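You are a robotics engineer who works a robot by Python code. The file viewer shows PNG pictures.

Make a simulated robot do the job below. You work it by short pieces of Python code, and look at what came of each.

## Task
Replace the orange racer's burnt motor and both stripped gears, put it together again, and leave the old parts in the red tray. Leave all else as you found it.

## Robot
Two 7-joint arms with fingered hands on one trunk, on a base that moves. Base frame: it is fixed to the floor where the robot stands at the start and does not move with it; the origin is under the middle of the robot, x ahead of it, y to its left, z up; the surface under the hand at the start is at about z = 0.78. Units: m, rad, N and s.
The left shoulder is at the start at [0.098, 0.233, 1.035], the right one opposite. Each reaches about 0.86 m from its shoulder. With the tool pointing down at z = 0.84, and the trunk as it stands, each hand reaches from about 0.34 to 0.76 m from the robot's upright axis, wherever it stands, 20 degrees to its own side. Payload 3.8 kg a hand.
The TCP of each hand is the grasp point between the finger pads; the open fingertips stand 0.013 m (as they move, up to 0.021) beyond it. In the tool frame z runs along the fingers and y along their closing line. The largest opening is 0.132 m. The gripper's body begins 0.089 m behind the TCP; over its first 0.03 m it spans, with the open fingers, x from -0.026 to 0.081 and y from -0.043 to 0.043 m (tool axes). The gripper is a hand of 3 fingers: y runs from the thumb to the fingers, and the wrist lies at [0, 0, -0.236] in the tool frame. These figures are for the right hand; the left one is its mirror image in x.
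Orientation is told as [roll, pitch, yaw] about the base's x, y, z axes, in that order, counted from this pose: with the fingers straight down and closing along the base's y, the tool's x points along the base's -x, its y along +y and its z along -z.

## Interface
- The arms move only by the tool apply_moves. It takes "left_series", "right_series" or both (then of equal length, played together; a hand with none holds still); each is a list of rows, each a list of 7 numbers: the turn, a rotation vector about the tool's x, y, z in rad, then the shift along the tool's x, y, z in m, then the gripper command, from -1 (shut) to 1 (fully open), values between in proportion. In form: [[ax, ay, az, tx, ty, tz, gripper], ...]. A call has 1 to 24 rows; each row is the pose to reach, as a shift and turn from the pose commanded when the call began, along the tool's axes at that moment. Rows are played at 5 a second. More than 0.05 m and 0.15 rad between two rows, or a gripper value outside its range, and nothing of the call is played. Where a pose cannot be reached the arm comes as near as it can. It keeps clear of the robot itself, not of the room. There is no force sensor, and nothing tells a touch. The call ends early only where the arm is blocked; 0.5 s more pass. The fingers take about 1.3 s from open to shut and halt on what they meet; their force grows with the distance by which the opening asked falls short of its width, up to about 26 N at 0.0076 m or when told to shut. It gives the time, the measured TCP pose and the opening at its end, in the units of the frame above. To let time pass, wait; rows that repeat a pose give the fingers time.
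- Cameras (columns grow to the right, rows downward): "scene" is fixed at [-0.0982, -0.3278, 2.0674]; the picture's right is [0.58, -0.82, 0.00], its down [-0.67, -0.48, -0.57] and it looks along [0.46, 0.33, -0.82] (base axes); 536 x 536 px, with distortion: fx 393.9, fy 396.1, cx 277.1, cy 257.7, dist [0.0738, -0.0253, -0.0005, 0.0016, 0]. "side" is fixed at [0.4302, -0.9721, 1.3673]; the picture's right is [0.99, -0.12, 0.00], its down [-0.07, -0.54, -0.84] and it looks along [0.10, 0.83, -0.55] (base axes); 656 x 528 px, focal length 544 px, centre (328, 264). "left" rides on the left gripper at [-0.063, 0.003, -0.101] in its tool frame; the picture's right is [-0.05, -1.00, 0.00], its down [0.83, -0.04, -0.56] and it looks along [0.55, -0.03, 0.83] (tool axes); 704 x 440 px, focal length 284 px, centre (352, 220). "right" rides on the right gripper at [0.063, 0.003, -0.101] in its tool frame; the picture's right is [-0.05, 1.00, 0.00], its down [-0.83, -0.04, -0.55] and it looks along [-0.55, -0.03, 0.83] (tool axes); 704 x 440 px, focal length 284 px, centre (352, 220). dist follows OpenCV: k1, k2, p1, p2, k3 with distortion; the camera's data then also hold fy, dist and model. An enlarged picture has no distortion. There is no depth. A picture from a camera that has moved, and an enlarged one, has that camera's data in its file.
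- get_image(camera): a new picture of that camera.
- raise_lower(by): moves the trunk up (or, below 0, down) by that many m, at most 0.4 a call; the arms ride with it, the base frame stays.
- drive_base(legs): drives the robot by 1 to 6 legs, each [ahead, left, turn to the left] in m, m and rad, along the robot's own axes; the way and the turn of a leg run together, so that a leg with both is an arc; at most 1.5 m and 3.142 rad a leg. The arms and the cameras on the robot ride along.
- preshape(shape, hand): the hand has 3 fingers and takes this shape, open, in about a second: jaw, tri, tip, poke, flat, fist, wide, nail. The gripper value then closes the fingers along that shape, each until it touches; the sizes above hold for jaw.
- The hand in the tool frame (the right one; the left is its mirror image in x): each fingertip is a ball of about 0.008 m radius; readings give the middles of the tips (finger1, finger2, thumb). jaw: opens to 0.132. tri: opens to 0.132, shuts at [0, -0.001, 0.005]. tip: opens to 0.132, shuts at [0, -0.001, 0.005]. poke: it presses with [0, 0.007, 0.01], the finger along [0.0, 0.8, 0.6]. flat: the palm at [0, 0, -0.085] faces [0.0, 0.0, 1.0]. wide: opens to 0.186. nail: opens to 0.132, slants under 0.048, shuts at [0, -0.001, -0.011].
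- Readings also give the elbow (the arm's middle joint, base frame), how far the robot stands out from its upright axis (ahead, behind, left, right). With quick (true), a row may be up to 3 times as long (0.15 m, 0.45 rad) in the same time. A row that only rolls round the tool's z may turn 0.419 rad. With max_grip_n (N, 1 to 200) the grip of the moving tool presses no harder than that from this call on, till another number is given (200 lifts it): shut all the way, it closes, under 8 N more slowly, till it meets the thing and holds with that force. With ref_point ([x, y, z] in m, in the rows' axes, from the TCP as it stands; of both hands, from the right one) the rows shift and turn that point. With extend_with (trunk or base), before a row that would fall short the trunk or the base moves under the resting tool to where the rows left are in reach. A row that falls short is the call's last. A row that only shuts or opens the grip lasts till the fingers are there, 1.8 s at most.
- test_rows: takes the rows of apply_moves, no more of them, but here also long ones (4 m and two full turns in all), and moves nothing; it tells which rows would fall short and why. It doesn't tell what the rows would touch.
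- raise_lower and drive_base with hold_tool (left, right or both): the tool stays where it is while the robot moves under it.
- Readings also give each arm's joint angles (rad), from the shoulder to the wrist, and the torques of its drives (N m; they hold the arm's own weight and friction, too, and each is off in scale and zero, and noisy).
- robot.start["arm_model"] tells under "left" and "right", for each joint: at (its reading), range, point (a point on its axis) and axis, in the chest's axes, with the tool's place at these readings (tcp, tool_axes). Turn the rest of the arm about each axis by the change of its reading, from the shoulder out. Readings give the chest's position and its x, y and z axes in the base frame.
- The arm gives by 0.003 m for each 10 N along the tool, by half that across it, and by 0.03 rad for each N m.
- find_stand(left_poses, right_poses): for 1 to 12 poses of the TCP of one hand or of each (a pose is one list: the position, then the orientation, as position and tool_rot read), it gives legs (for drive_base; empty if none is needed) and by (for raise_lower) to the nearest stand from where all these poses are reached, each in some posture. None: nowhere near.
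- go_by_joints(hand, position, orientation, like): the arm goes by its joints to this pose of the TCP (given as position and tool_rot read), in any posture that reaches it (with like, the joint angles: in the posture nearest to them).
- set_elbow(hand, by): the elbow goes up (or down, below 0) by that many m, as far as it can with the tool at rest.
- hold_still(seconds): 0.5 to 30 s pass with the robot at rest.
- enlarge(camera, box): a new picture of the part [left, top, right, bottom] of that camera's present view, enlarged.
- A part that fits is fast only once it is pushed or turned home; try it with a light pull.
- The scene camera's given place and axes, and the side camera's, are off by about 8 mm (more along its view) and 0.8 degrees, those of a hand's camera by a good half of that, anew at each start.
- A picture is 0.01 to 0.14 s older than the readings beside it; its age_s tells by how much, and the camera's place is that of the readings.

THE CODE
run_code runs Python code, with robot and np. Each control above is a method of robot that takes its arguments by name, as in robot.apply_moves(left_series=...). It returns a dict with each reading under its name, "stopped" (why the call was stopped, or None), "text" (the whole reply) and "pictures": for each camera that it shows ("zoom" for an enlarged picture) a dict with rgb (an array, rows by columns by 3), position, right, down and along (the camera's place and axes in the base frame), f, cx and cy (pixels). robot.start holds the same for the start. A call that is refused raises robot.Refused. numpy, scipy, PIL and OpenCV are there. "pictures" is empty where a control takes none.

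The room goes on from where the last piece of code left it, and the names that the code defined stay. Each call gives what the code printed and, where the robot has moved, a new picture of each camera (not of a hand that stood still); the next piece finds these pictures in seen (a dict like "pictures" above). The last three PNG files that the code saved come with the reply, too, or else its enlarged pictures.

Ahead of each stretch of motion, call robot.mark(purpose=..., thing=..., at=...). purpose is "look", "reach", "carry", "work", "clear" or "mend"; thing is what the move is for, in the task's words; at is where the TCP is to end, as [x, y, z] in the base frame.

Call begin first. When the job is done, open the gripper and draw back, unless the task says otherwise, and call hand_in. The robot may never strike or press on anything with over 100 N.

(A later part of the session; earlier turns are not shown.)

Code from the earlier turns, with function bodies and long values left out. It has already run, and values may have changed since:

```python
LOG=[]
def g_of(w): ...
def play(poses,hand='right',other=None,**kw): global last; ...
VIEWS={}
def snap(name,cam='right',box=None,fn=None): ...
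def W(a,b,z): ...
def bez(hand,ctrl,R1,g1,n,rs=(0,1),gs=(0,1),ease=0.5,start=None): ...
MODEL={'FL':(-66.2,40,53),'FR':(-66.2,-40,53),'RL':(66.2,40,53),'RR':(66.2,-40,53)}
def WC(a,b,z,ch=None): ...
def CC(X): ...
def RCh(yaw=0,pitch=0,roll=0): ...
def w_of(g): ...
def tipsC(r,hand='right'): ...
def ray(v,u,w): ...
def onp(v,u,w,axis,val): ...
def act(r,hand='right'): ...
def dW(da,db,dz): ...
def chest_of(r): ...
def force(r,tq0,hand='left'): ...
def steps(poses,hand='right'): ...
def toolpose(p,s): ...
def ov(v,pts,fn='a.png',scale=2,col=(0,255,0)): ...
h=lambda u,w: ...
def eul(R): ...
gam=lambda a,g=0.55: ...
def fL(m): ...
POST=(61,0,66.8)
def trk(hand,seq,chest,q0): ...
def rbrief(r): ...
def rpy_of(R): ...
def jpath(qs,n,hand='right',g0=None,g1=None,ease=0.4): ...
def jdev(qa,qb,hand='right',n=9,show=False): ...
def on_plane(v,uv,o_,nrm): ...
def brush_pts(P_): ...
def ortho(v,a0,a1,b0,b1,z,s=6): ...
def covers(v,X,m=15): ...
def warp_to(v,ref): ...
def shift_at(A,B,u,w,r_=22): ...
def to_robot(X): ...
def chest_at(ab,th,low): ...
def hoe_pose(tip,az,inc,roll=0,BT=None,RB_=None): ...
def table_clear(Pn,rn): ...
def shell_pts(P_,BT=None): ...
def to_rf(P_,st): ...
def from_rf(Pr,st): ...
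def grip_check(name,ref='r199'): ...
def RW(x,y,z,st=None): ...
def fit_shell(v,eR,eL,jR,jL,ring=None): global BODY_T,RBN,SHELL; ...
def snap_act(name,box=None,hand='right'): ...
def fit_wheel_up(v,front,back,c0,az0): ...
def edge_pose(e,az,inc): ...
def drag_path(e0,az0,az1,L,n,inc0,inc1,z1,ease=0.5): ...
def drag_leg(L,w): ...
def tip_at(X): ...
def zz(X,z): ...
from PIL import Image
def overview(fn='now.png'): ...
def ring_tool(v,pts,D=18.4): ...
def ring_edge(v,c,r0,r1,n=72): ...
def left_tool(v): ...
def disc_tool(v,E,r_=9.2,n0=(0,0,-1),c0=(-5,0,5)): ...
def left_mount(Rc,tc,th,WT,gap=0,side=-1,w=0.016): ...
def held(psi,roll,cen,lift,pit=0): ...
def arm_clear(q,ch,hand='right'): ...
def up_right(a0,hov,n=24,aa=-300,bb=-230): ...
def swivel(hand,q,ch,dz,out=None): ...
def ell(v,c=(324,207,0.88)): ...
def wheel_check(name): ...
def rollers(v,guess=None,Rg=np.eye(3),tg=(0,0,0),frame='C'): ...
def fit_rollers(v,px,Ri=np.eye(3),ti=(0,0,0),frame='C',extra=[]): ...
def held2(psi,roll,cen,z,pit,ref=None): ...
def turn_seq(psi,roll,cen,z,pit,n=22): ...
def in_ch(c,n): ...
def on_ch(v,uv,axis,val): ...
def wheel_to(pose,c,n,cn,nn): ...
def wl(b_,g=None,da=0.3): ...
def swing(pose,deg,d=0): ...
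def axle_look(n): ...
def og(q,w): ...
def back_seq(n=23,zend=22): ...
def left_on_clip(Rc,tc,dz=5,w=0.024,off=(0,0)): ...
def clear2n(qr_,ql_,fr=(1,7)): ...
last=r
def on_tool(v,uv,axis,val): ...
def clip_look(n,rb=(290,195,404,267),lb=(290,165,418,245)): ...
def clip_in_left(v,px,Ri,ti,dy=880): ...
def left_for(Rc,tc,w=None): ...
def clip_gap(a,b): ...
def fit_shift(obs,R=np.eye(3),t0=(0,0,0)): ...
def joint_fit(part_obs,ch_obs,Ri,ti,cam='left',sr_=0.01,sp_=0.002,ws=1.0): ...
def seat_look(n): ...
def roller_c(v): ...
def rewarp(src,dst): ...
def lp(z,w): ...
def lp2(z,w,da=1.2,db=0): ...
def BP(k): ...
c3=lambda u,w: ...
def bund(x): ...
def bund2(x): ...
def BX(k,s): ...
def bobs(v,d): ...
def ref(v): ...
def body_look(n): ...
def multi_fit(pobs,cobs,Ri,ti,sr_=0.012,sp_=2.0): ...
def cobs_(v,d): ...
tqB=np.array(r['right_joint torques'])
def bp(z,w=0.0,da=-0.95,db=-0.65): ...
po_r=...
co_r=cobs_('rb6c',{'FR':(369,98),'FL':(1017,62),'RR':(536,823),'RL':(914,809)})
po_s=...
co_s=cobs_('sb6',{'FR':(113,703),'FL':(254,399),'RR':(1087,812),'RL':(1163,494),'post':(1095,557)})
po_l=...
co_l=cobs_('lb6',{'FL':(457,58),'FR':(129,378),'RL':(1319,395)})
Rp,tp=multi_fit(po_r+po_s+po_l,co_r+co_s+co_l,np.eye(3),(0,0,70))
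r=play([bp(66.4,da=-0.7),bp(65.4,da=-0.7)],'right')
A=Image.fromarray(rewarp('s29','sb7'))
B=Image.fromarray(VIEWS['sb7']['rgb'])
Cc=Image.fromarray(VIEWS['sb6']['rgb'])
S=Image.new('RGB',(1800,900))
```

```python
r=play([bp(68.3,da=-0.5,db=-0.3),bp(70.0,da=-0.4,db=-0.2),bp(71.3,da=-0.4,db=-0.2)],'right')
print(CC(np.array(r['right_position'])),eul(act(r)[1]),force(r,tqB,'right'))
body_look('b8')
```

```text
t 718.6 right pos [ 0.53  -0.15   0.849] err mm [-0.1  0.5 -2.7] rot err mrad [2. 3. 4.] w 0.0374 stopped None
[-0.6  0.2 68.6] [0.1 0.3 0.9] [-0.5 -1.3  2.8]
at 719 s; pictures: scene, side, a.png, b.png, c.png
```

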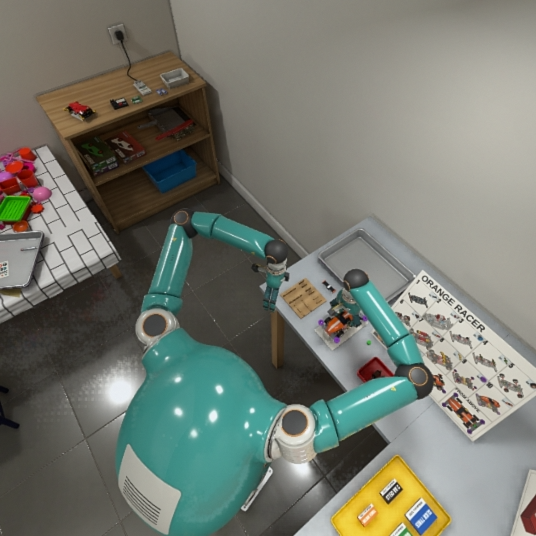

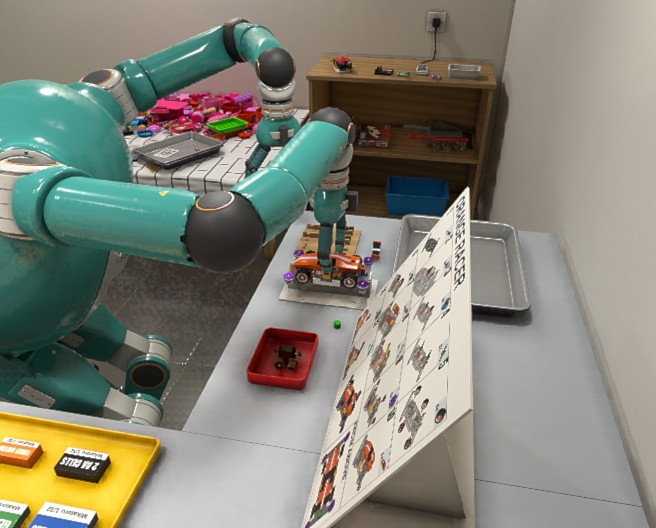

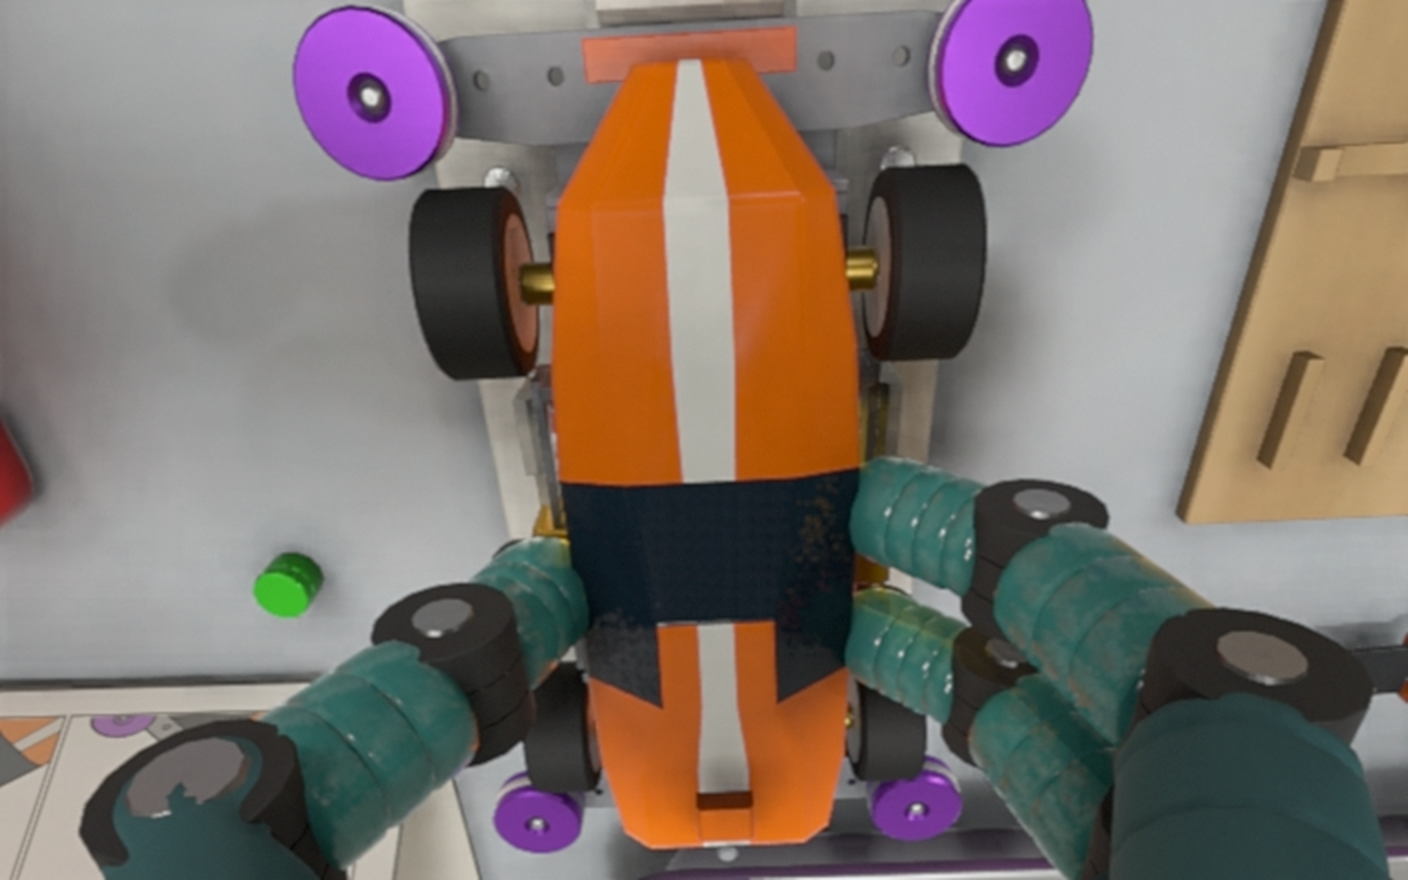

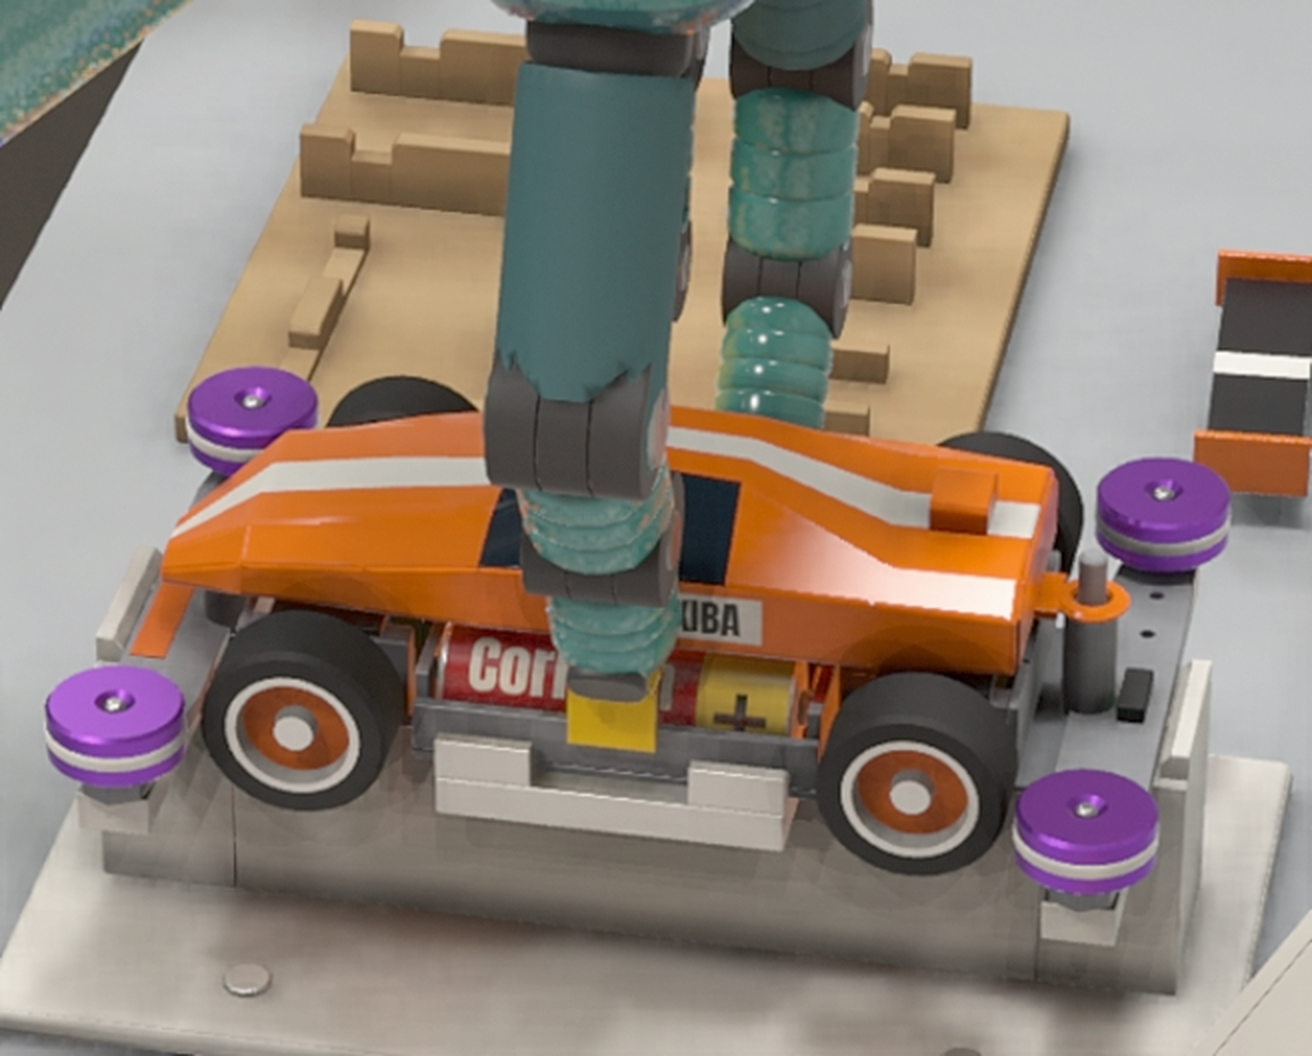

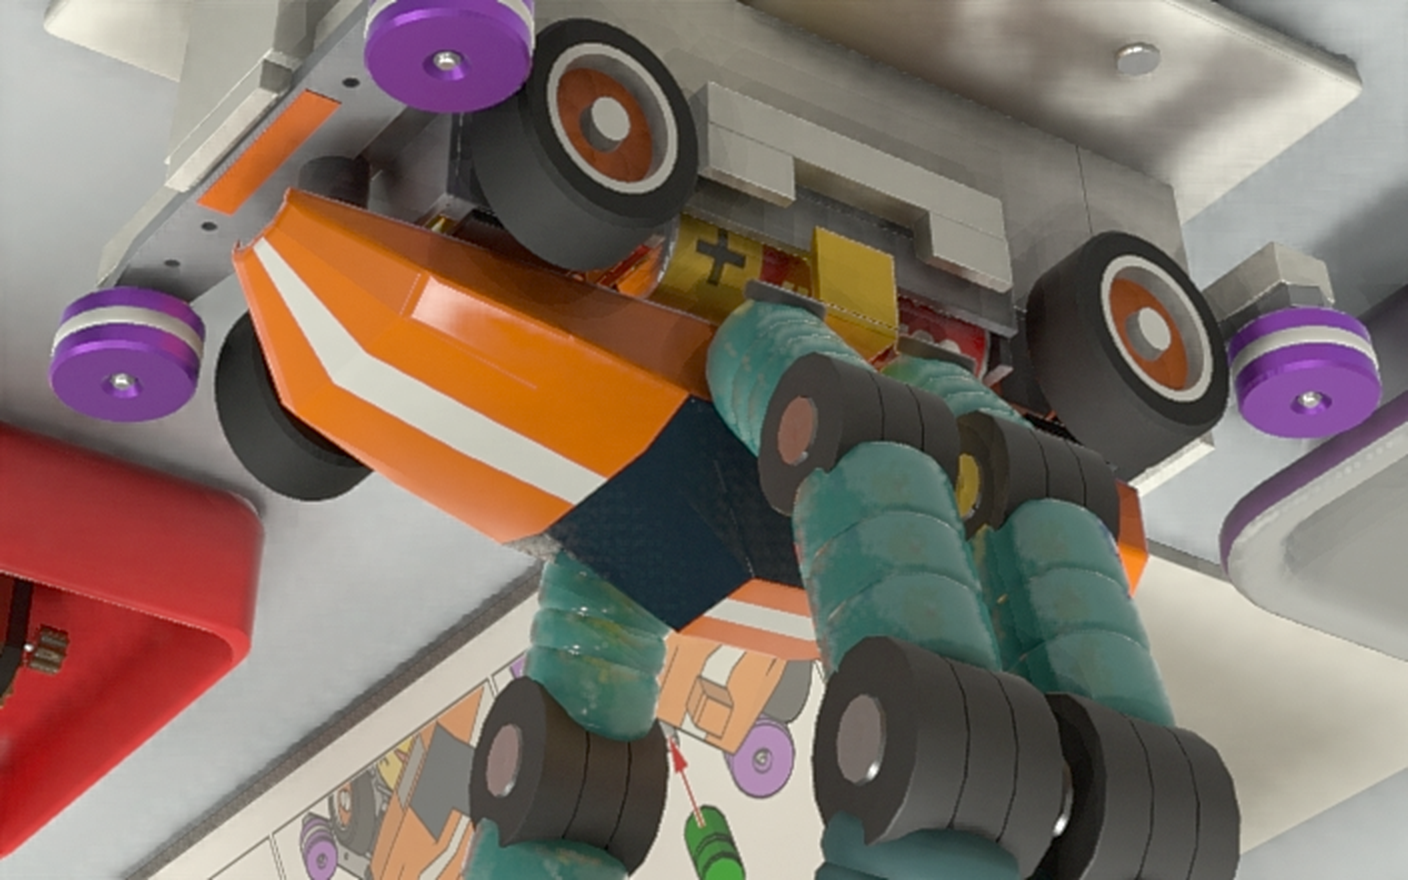

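```python
r=play([bp(72.8,da=-0.4,db=-0.2)],'right')
print(CC(np.array(r['right_position'])),eul(act(r)[1]),force(r,tqB,'right'))
snap('sb9','side',[280,222,380,302])
S=Image.new('RGB',(1800,900))
for i,v in enumerate(('sb7','sb8','sb9')):
    im=Image.fromarray(VIEWS[v]['rgb'])
    S.paste(gam(np.array(im.crop((430,260,630,460))),0.7).resize((600,600),Image.LANCZOS).crop((0,0,600,600)).resize((450,450)),(600*i,0))
    S.paste(gam(np.array(im.crop((20,230,220,430))),0.7).resize((450,450),Image.LANCZOS),(600*i,450))
S.save('a.png')
```

```text
t 719.2 right pos [ 0.53  -0.151  0.853] err mm [-0.2 -0.6  0.1] rot err mrad [1. 1. 4.] w 0.0374 stopped None
[-0.4 -0.9 72.9] [0.1 0.2 0.9] [ 0.7 -0.6  2.2]
at 719 s; pictures: scene, side, a.png
```

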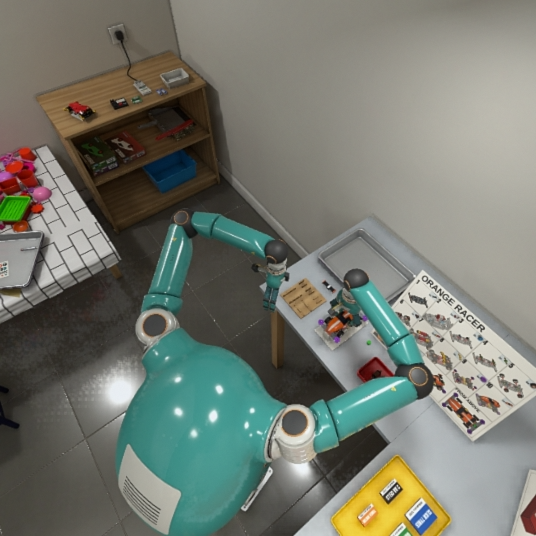

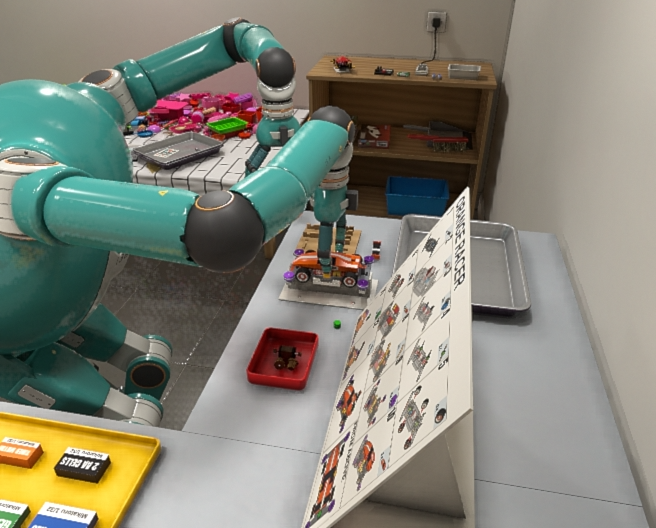

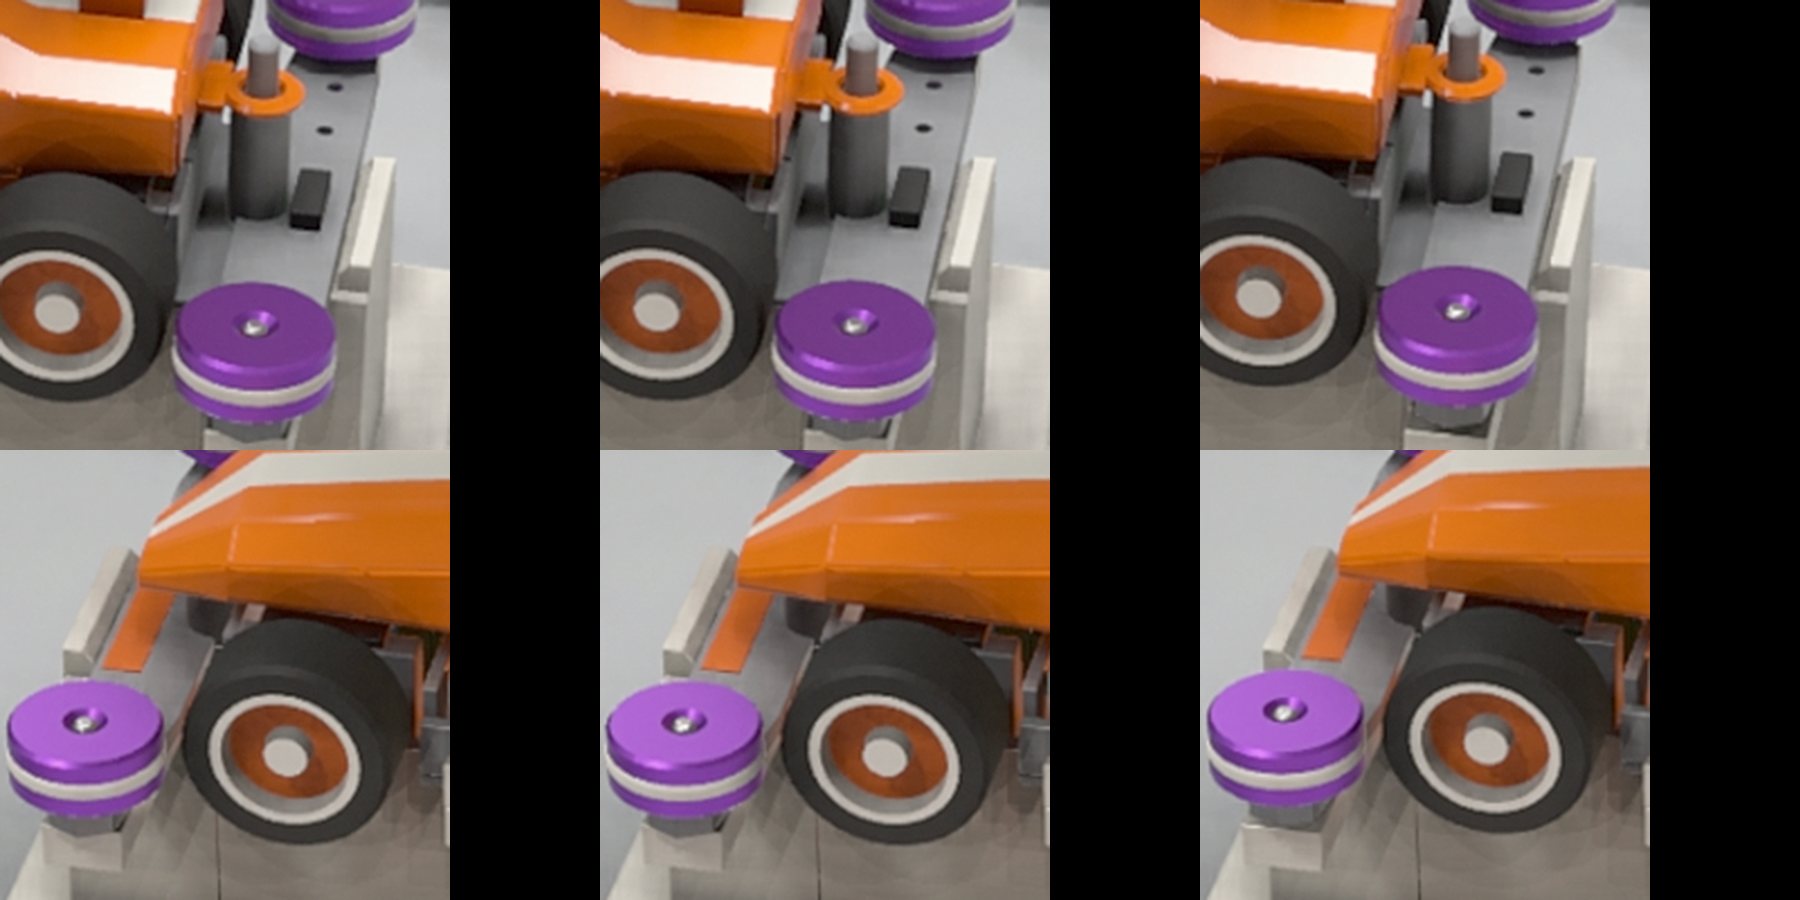

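```python
for i in range(9,30):
    hd,c,rr=LOG[i]
    print(i,hd,rr['t'],CC(c[0]),eul(c[1]),round(w_of(c[2]),1),'w',rr[hd+'_grip_width'],'tips',[np.round(CC(np.array(t)),1).tolist() for t in (rr.get(hd+'_fingertips') or [])] if hd=='right' else '')
print([k for k in LOG[20][2].keys()])
print([(k,VIEWS[k]['cam'],round(VIEWS[k]['f'])) for k in list(VIEWS)[:110] if k[0] in 'rl'])
```

```text
9 left 23.1 [ 6.3  6.8 98.4] [162.7 -53.7 -14.1] 0.0 w 0.0 tips 
10 right 25.6 [ 44.   -1.6 103.3] [-0.8  4.8  0. ] 0.0 w 0.0517 tips [[-549.5, 20.7, -775.0], [-572.9, 13.0, -774.8], [-541.8, -47.3, -775.8]]
11 right 28.4 [ 68.4 134.3  36. ] [-0.1  0.   0. ] 0.0 w 0.0517 tips [[-549.5, 20.7, -775.0], [-572.9, 13.0, -774.8], [-541.8, -47.3, -775.8]]
12 right 29.9 [ 68.4 134.3  16.5] [-0.1  0.  -0. ] 0.0 w 0.0514 tips [[-549.5, 20.7, -775.0], [-572.9, 13.0, -774.8], [-541.8, -47.3, -775.8]]
13 right 31.6 [ 68.4 134.3  15.8] [-0.1  0.  -0. ] 68.0 w 0.0677 tips [[-552.3, 28.4, -774.2], [-575.6, 21.3, -774.7], [-539.0, -56.0, -775.5]]
14 right 35.0 [68.4 -2.8 89.8] [-23.1   0.   -0. ] 16.0 w 0.0157 tips [[-544.8, 4.4, -773.9], [-568.1, -4.2, -774.9], [-546.1, -31.8, -775.0]]
15 right 36.4 [68.4 -3.3 73.6] [-23.1   0.   -0. ] 16.0 w 0.0156 tips [[-544.8, 4.4, -773.9], [-568.1, -4.2, -774.9], [-546.1, -31.8, -775.0]]
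16 right 37.5 [68.4 -3.3 73.6] [-23.1   0.   -0. ] 0.0 w 0.0042 tips [[-543.2, -0.6, -773.5], [-564.4, -13.9, -775.3], [-547.4, -27.5, -775.4]]
17 right 39.6 [68.4 -3.3 89.6] [-23.1   0.   -0. ] 0.0 w 0.0 tips [[-541.4, -8.6, -776.2], [-563.9, -16.3, -776.1], [-549.8, -21.1, -778.0]]
18 right 41.4 [69.3 -3.3 68.5] [-24.1  10.    0. ] 16.0 w 0.0164 tips [[-544.9, 3.9, -774.0], [-567.9, -3.8, -774.1], [-546.0, -31.0, -775.8]]
19 right 42.5 [69.3 -3.3 68.5] [-24.1  10.    0. ] 0.0 w 0.0049 tips [[-544.1, 1.0, -775.0], [-564.1, -13.1, -773.9], [-546.9, -28.3, -775.3]]
20 right 43.8 [69.3 -3.3 72.5] [-24.1  10.    0. ] 0.0 w 0.0026 tips [[-543.2, -0.5, -774.9], [-562.2, -19.9, -778.0], [-548.4, -24.5, -776.7]]
21 right 45.2 [69.3 -3.3 75.5] [-24.1  10.    0. ] 0.0 w 0.0009 tips [[-543.4, -1.6, -773.7], [-562.2, -19.9, -778.0], [-550.1, -19.9, -778.5]]
22 right 47.2 [69.3 -3.3 75.5] [-24.1  10.    0. ] 18.0 w 0.0174 tips [[-544.5, 4.8, -774.6], [-567.7, -2.9, -774.6], [-546.2, -31.8, -775.4]]
23 right 53.6 [67.5 -1.1 73.4] [-24.1  10.    0. ] 5.5 w 0.0162 tips [[-543.4, 0.2, -775.0], [-566.5, -7.7, -777.0], [-546.7, -30.5, -775.8]]
24 right 57.3 [68.5 -1.1 74.4] [-24.1  10.    0. ] 5.5 w 0.012 tips [[-543.4, 0.2, -775.0], [-566.4, -7.1, -775.2], [-546.9, -27.2, -777.4]]
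25 right 59.2 [68.5 -1.1 88.4] [-24.1  10.    0. ] 5.5 w 0.0097 tips [[-543.2, 0.5, -774.8], [-566.1, -8.0, -776.0], [-548.3, -27.8, -776.3]]
26 right 62.8 [  38.3 -100.5   16.4] [14.9  0.  -0. ] 5.5 w 0.0097 tips [[-543.2, 0.5, -774.8], [-566.1, -8.0, -776.0], [-548.3, -27.8, -776.3]]
27 right 64.3 [  38.3 -100.5   14.9] [14.9  0.  -0. ] 22.0 w 0.0218 tips [[-546.3, 7.0, -775.1], [-568.0, -1.3, -775.2], [-545.6, -34.4, -775.7]]
28 right 67.5 [ 0.1 -0.6 97.6] [-0.1  0.  -0. ] 56.0 w 0.0554 tips [[-550.0, 22.0, -775.2], [-573.3, 14.7, -774.7], [-540.2, -50.5, -776.1]]
29 right 69.2 [-0.1 -0.2 69.2] [-0.1  0.  -0. ] 56.0 w 0.0554 tips [[-550.0, 22.0, -775.2], [-573.3, 14.7, -774.7], [-540.2, -50.5, -776.1]]
['stopped', 'text', 't', 'left_position', 'left_tool_rot', 'left_grip_width', 'left_shape', 'left_fingertips', 'left_joint angles', 'left_joint torques', 'left_elbow', 'right_position', 'right_tool_rot', 'right_grip_width', 'right_shape', 'right_fingertips', 'right_joint angles', 'right_joint torques', 'right_elbow', "right joints allow a turn about the tool's z of", 'trunk travel left (down, up)', 'robot x, y, heading', 'stands out', 'chest position', 'chest axes']
[('right0', 'right', 833), ('left0', 'left', 568), ('left0b', 'left', 694), ('r0full', 'right', 284), ('l0full', 'left', 284), ('r0a', 'right', 833), ('r0b', 'right', 1110), ('r0c', 'right', 1086), ('r1full', 'right', 284), ('r1a', 'right', 625), ('r1b', 'right', 961), ('r1c', 'right', 892), ('r1d', 'right', 892), ('r1e', 'right', 1249), ('r1f', 'right', 1249), ('r1g', 'right', 833), ('r2full', 'right', 284), ('r2a', 'right', 833), ('r2b', 'right', 833), ('r2c', 'right', 625), ('r2d', 'right', 735), ('r2e', 'right', 694), ('l2a', 'left', 1110), ('l2b', 'left', 1110), ('l2c', 'left', 1110), ('l2d', 'left', 1110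), ('r2t', 'right', 714), ('l2t', 'left', 1136), ('r3t', 'right', 714), ('r3u', 'right', 714), ('l3a', 'left', 1249), ('r4t', 'right', 714), ('r5t', 'right', 714), ('l5', 'left', 1249), ('l6', 'left', 1249), ('l7', 'left', 284), ('l7z', 'left', 658), ('l8z', 'left', 658), ('r9t', 'right', 714), ('l10', 'left', 892), ('l11', 'left', 892), ('r11t', 'right', 714), ('l12', 'left', 284), ('r12t', 'right', 714), ('l12z', 'left', 1052), ('r12b', 'right', 694), ('r12c', 'right', 588), ('l13z', 'left', 1052), ('r13t', 'right', 714), ('r13b', 'right', 694), ('r13c', 'right', 588), ('r14t', 'right', 714), ('r15t', 'right', 781), ('r16t', 'right', 781), ('r17t', 'right', 781), ('r18t', 'right', 781), ('r19t', 'right', 781), ('r20t', 'right', 781), ('r21t', 'right', 781), ('r22t', 'right', 781), ('r22z', 'right', 1785), ('r23t', 'right', 781), ('r24t', 'right', 781), ('r25t', 'right', 781), ('r26t', 'right', 781), ('r27t', 'right', 781), ('r28t', 'right', 781), ('l29', 'left', 606), ('r29a', 'right', 800), ('r29b', 'right', 833), ('r30a', 'right', 800), ('r30b', 'right', 769)]
at 719 s; pictures: none, as the robot has not moved
```

```python
S=Image.new('RGB',(1408,1320))
for i,v in enumerate(['r18t','r23t','r24t','r25t','r26t','r27t']):
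    S.paste(gam(VIEWS[v]['rgb'],0.8),(704*(i%2),440*(i//2))); print(v,CC(VIEWS[v]['cmd'][0]),round(w_of(VIEWS[v]['cmd'][2]),1))
S.save('a.png')
S=Image.new('RGB',(1968,1056))
for i,v in enumerate(['s22z','s23z','s24z','s25z','s26z','s27z']):
    S.paste(gam(VIEWS[v]['rgb'],0.8),(656*(i%3),528*(i//3)))
S.save('b.png')
for i in (14,15,16,18,19,22,23,24,25,26,27):
    print(i,[t.tolist() for t in tipsC(LOG[i][2])],np.round(np.array(LOG[i][2]['right_fingertips'])*1000,1).tolist())
```

```text
r18t [68.4 -3.3 89.6] 0.0
r23t [69.3 -3.3 75.5] 18.0
r24t [67.5 -1.1 73.4] 5.5
r25t [68.5 -1.1 74.4] 5.5
r26t [68.5 -1.1 88.4] 5.5
r27t [  38.3 -100.5   16.4] 5.5
14 [[63.3, 16.3, 85.3], [85.6, 5.4, 86.3], [61.0, -19.9, 86.4]] [[12.2, 16.7, 6.1], [-12.6, 15.4, 5.1], [0.1, -17.5, 5.0]]
15 [[62.7, 16.3, 69.2], [85.0, 5.4, 70.3], [60.4, -19.9, 70.4]] [[12.2, 16.7, 6.1], [-12.6, 15.4, 5.1], [0.1, -17.5, 5.0]]
16 [[60.5, 11.6, 68.9], [80.2, -3.8, 70.7], [61.9, -15.6, 70.8]] [[12.2, 11.4, 6.5], [-12.0, 5.0, 4.7], [0.2, -13.0, 4.6]]
18 [[63.4, 16.1, 64.1], [84.9, 5.7, 60.4], [60.6, -18.7, 66.5]] [[11.9, 16.2, 6.0], [-12.3, 15.7, 5.9], [0.5, -16.8, 4.2]]
19 [[62.2, 13.4, 65.3], [79.9, -3.0, 61.2], [61.5, -16.0, 65.9]] [[11.8, 13.2, 5.0], [-11.5, 5.7, 6.1], [0.4, -13.9, 4.7]]
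22 [[62.9, 16.7, 73.0], [84.8, 6.3, 69.2], [60.5, -19.9, 74.3]] [[12.6, 16.9, 5.4], [-11.9, 16.5, 5.4], [0.0, -17.5, 4.6]]
23 [[59.8, 13.6, 69.8], [81.8, 3.1, 68.1], [59.6, -17.3, 70.9]] [[12.2, 12.2, 5.0], [-12.1, 11.6, 3.0], [-0.1, -16.1, 4.2]]
24 [[61.2, 14.9, 71.2], [82.8, 4.9, 67.7], [61.7, -12.8, 73.6]] [[12.2, 12.2, 5.0], [-11.9, 12.1, 4.8], [0.7, -12.9, 2.6]]
25 [[61.1, 16.0, 85.2], [82.7, 4.9, 82.6], [63.0, -12.7, 86.3]] [[12.5, 12.5, 5.2], [-11.8, 11.2, 4.0], [-0.8, -13.0, 3.7]]
26 [[22.7, -90.9, 11.2], [46.5, -86.0, 12.3], [42.0, -112.2, 12.5]] [[12.5, 12.5, 5.2], [-11.8, 11.2, 4.0], [-0.8, -13.0, 3.7]]
27 [[21.6, -84.3, 10.9], [44.4, -79.7, 10.9], [43.0, -119.7, 11.3]] [[11.5, 19.6, 4.9], [-11.7, 18.2, 4.8], [-0.2, -20.1, 4.3]]
at 719 s; pictures: a.png, b.png
```

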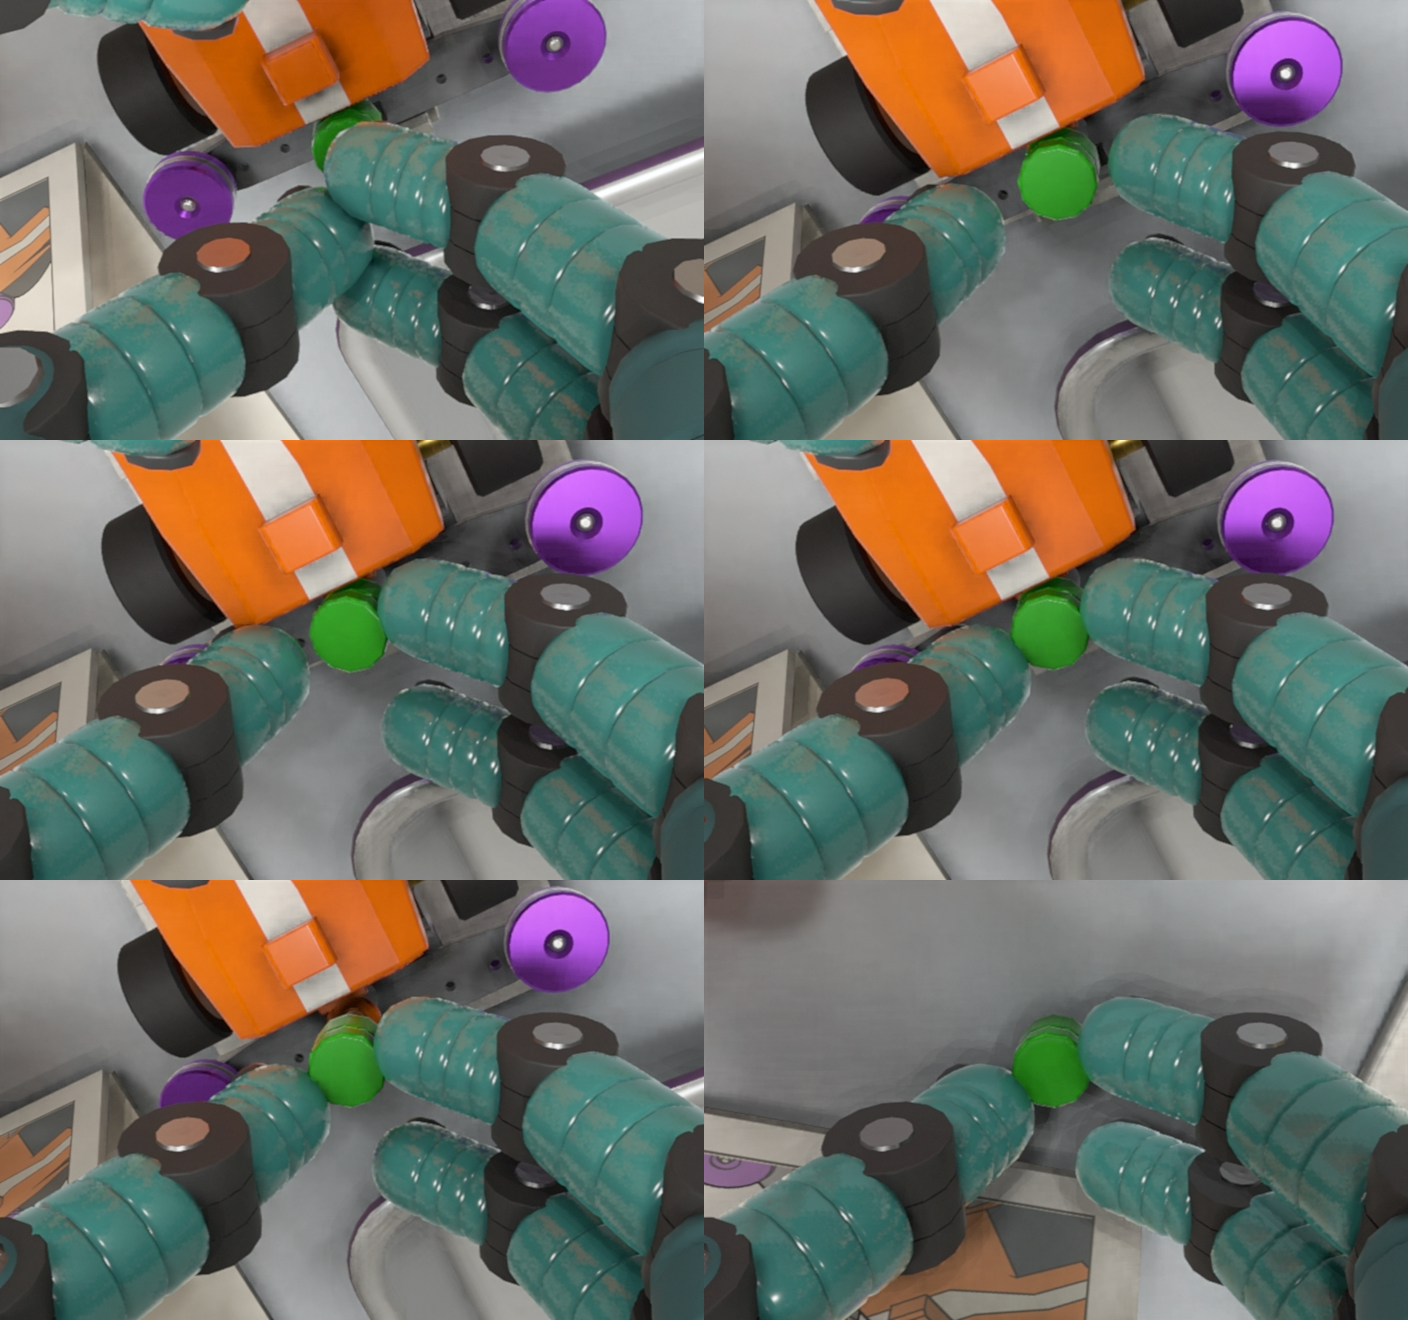

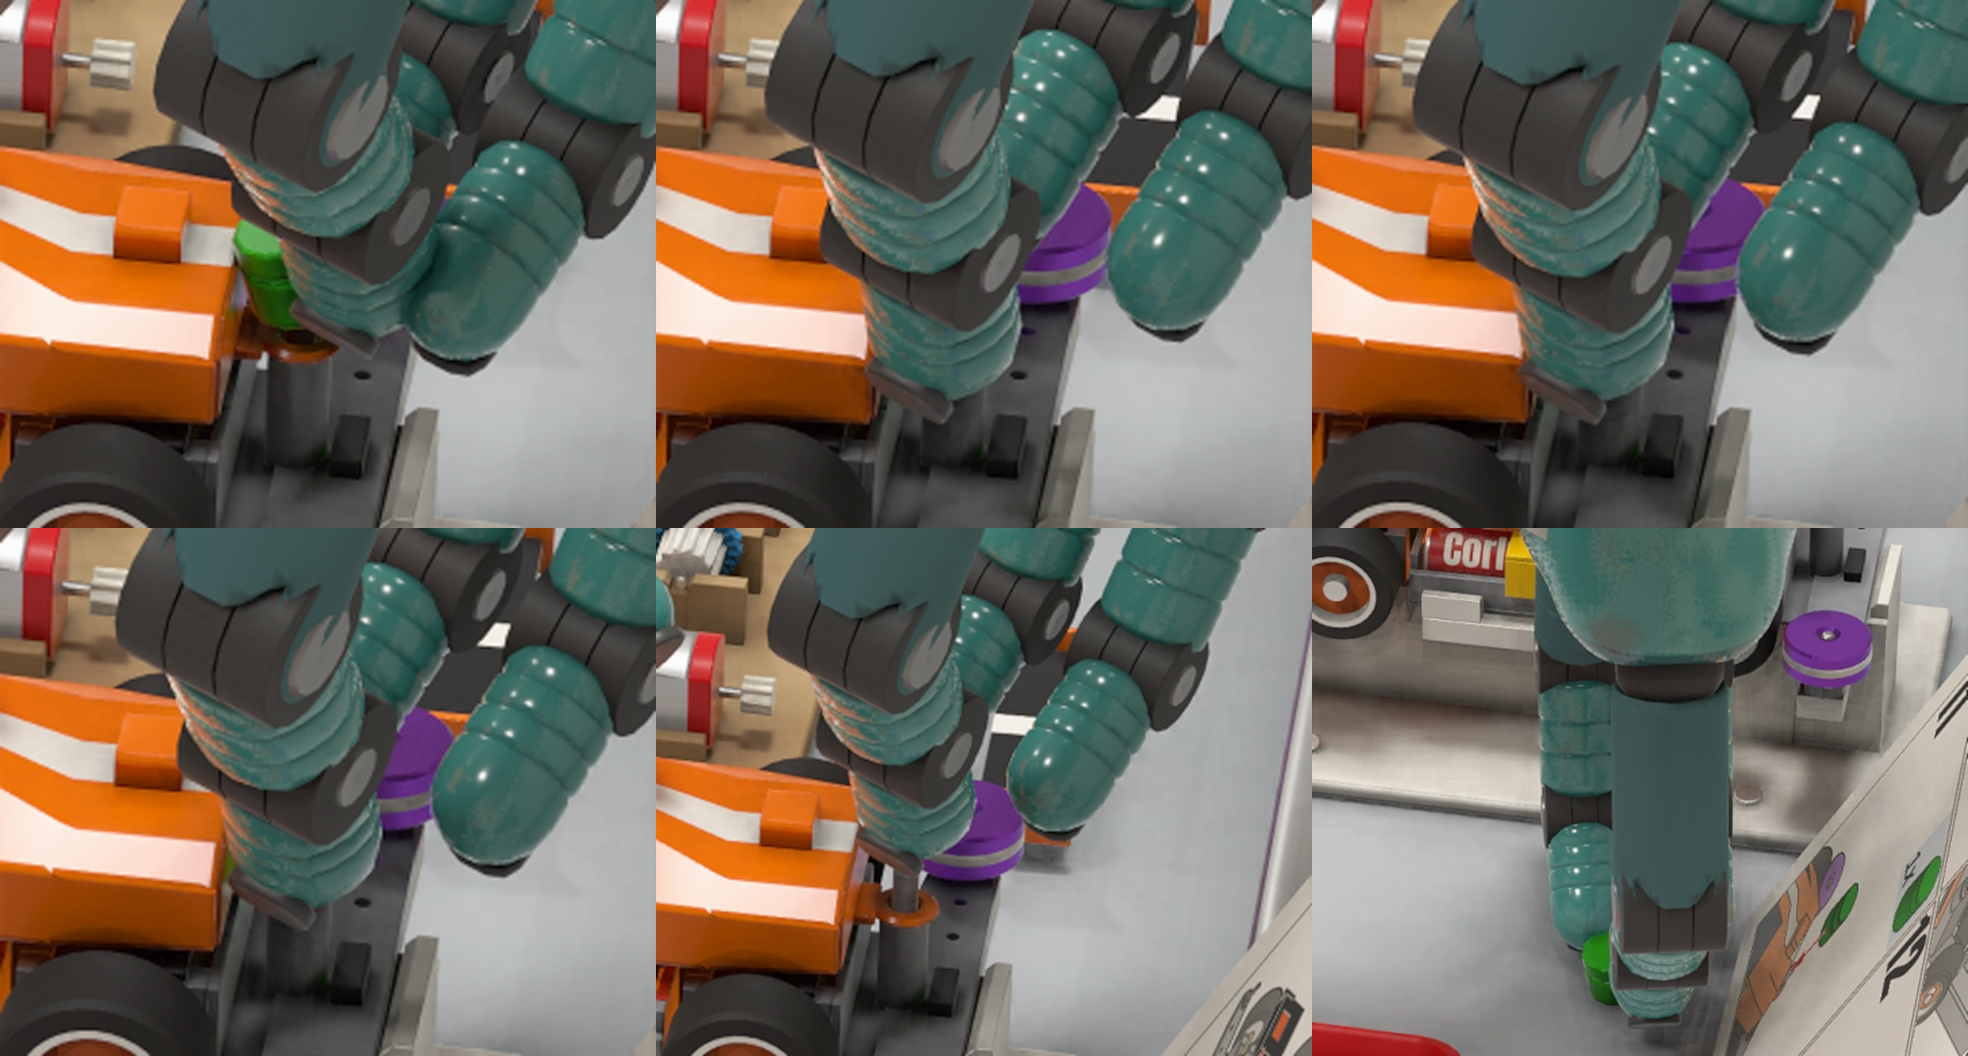

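```python
print(onp('rb8c',*h(283,592),2,11), onp('rb4c',*h(313,549),2,11))
# where the cap sat in the old pinch
def tool_hit(v,u,w,zt):
    o,d=ray(v,u,w); pt,Rt=toolpose(VIEWS[v],np.zeros(6)); o=Rt.T@(o-pt)*1000; d=Rt.T@d; return np.round(o+d*(zt-o[2])/d[2],1)
print(tool_hit('r27t',1051-704,1070-880,4),tool_hit('r26t',346,1068-880,4),tool_hit('r25t',1050-704,633-440,4))
CAPT=np.array([7.2,-0.8,3.6])      # cap top centre in the tool frame
def cap_pose(top,R,w,F=WC): return (F(*top)-R@CAPT/1000,R,g_of(w))
RCT=RCh(15,0,0)
hov=cap_pose((32.1,-102,11+16),RCT,0.022,W)
seq=[bp(70.3,da=-0.3,db=-0.2),bp(67.8,da=-0.3,db=-0.2),bp(67.8,0.054,-0.3,-0.2),bp(74,0.055,-0.3,-0.2),bp(86,0.055,-0.3,-0.2)]
seq+=bez('right',[WC(0,0,118),WC(15,-60,122),hov[0]+dW(0,0,70),hov[0]],RCT,g_of(0.022),15,rs=(0.15,0.75),gs=(0.3,0.8),start=seq[-1],ease=0.6)
print(steps(seq),len(seq)); print([tuple(np.round(CC(p[0])).tolist())+(round(w_of(p[2])),) for p in seq])
print(trk('right',seq,chest_of(last),last['right_joint angles']))
```

```text
[  31.9 -101.5   11. ] [  30.5 -100.7   11. ]
[ 7.8 -0.3  4. ] [ 8.2 -0.5  4. ] [ 7.2 -0.5  4. ]
(np.float64(0.014609750325964106), np.float64(0.02941968651698702)) 20
[(-0.0, -0.0, 70.0, 0), (-0.0, -0.0, 68.0, 0), (-0.0, -0.0, 68.0, 54), (-0.0, -0.0, 74.0, 55), (-0.0, -0.0, 86.0, 55), (-0.0, -1.0, 92.0, 55), (1.0, -5.0, 99.0, 55), (3.0, -12.0, 105.0, 55), (7.0, -23.0, 109.0, 55), (11.0, -35.0, 110.0, 53), (16.0, -48.0, 109.0, 48), (20.0, -61.0, 105.0, 44), (26.0, -73.0, 98.0, 40), (30.0, -83.0, 89.0, 35), (34.0, -90.0, 78.0, 31), (36.0, -95.0, 66.0, 26), (38.0, -98.0, 54.0, 22), (38.0, -99.0, 44.0, 22), (39.0, -100.0, 36.0, 22), (39.0, -100.0, 31.0, 22)]
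(array([ 1.799,  1.318, -1.159,  1.775,  1.624, -1.563, -0.646]), 0.29, 0.0, array([-384., -211.,  250.]), array([-100., -364.,  268.]), array([ 39., -99., 267.]))
at 719 s; pictures: none, as the robot has not moved
```

```python
robot.mark(purpose='clear',thing="orange racer's body",at=[float(x) for x in seq[2][0]])
r=play(seq[:3],'right')
print(CC(np.array(r['right_position'])),r['right_grip_width'])
if r['right_grip_width']>0.05:
    robot.mark(purpose='reach',thing='green cap',at=[float(x) for x in cap_pose((32.1,-102,11),RCT,0.022,W)[0]])
    r=play(seq[3:],'right')
    snap_act('rc1',[252,130,452,255]); snap('sc1','side',[280,222,380,302])
    ov('rc1',[W(32.1,-102,11),W(32.1,-102,0)],'a.png')
    ov('sc1',[WC(*MODEL[k]) for k in ('FR','FL','RR','RL')]+[WC(*POST)],'b.png')
    print(tipsC(r))
```

```text
t 721.0 right pos [ 0.531 -0.15   0.847] err mm [ 0.3  0.1 -0.5] rot err mrad [1. 1. 4.] w 0.0545 stopped None
[-0.  -0.  67.3] 0.0545
t 724.6 right pos [ 0.538 -0.257  0.811] err mm [ 0.2 -0.2  0.5] rot err mrad [ 1.  4. -2.] w 0.0206 stopped None
[array([ 22.2, -84.6,  26.6]), array([ 45.8, -80.1,  26.3]), array([  44.7, -119.4,   26.6])]
at 725 s; pictures: scene, right, side, a.png, b.png
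```

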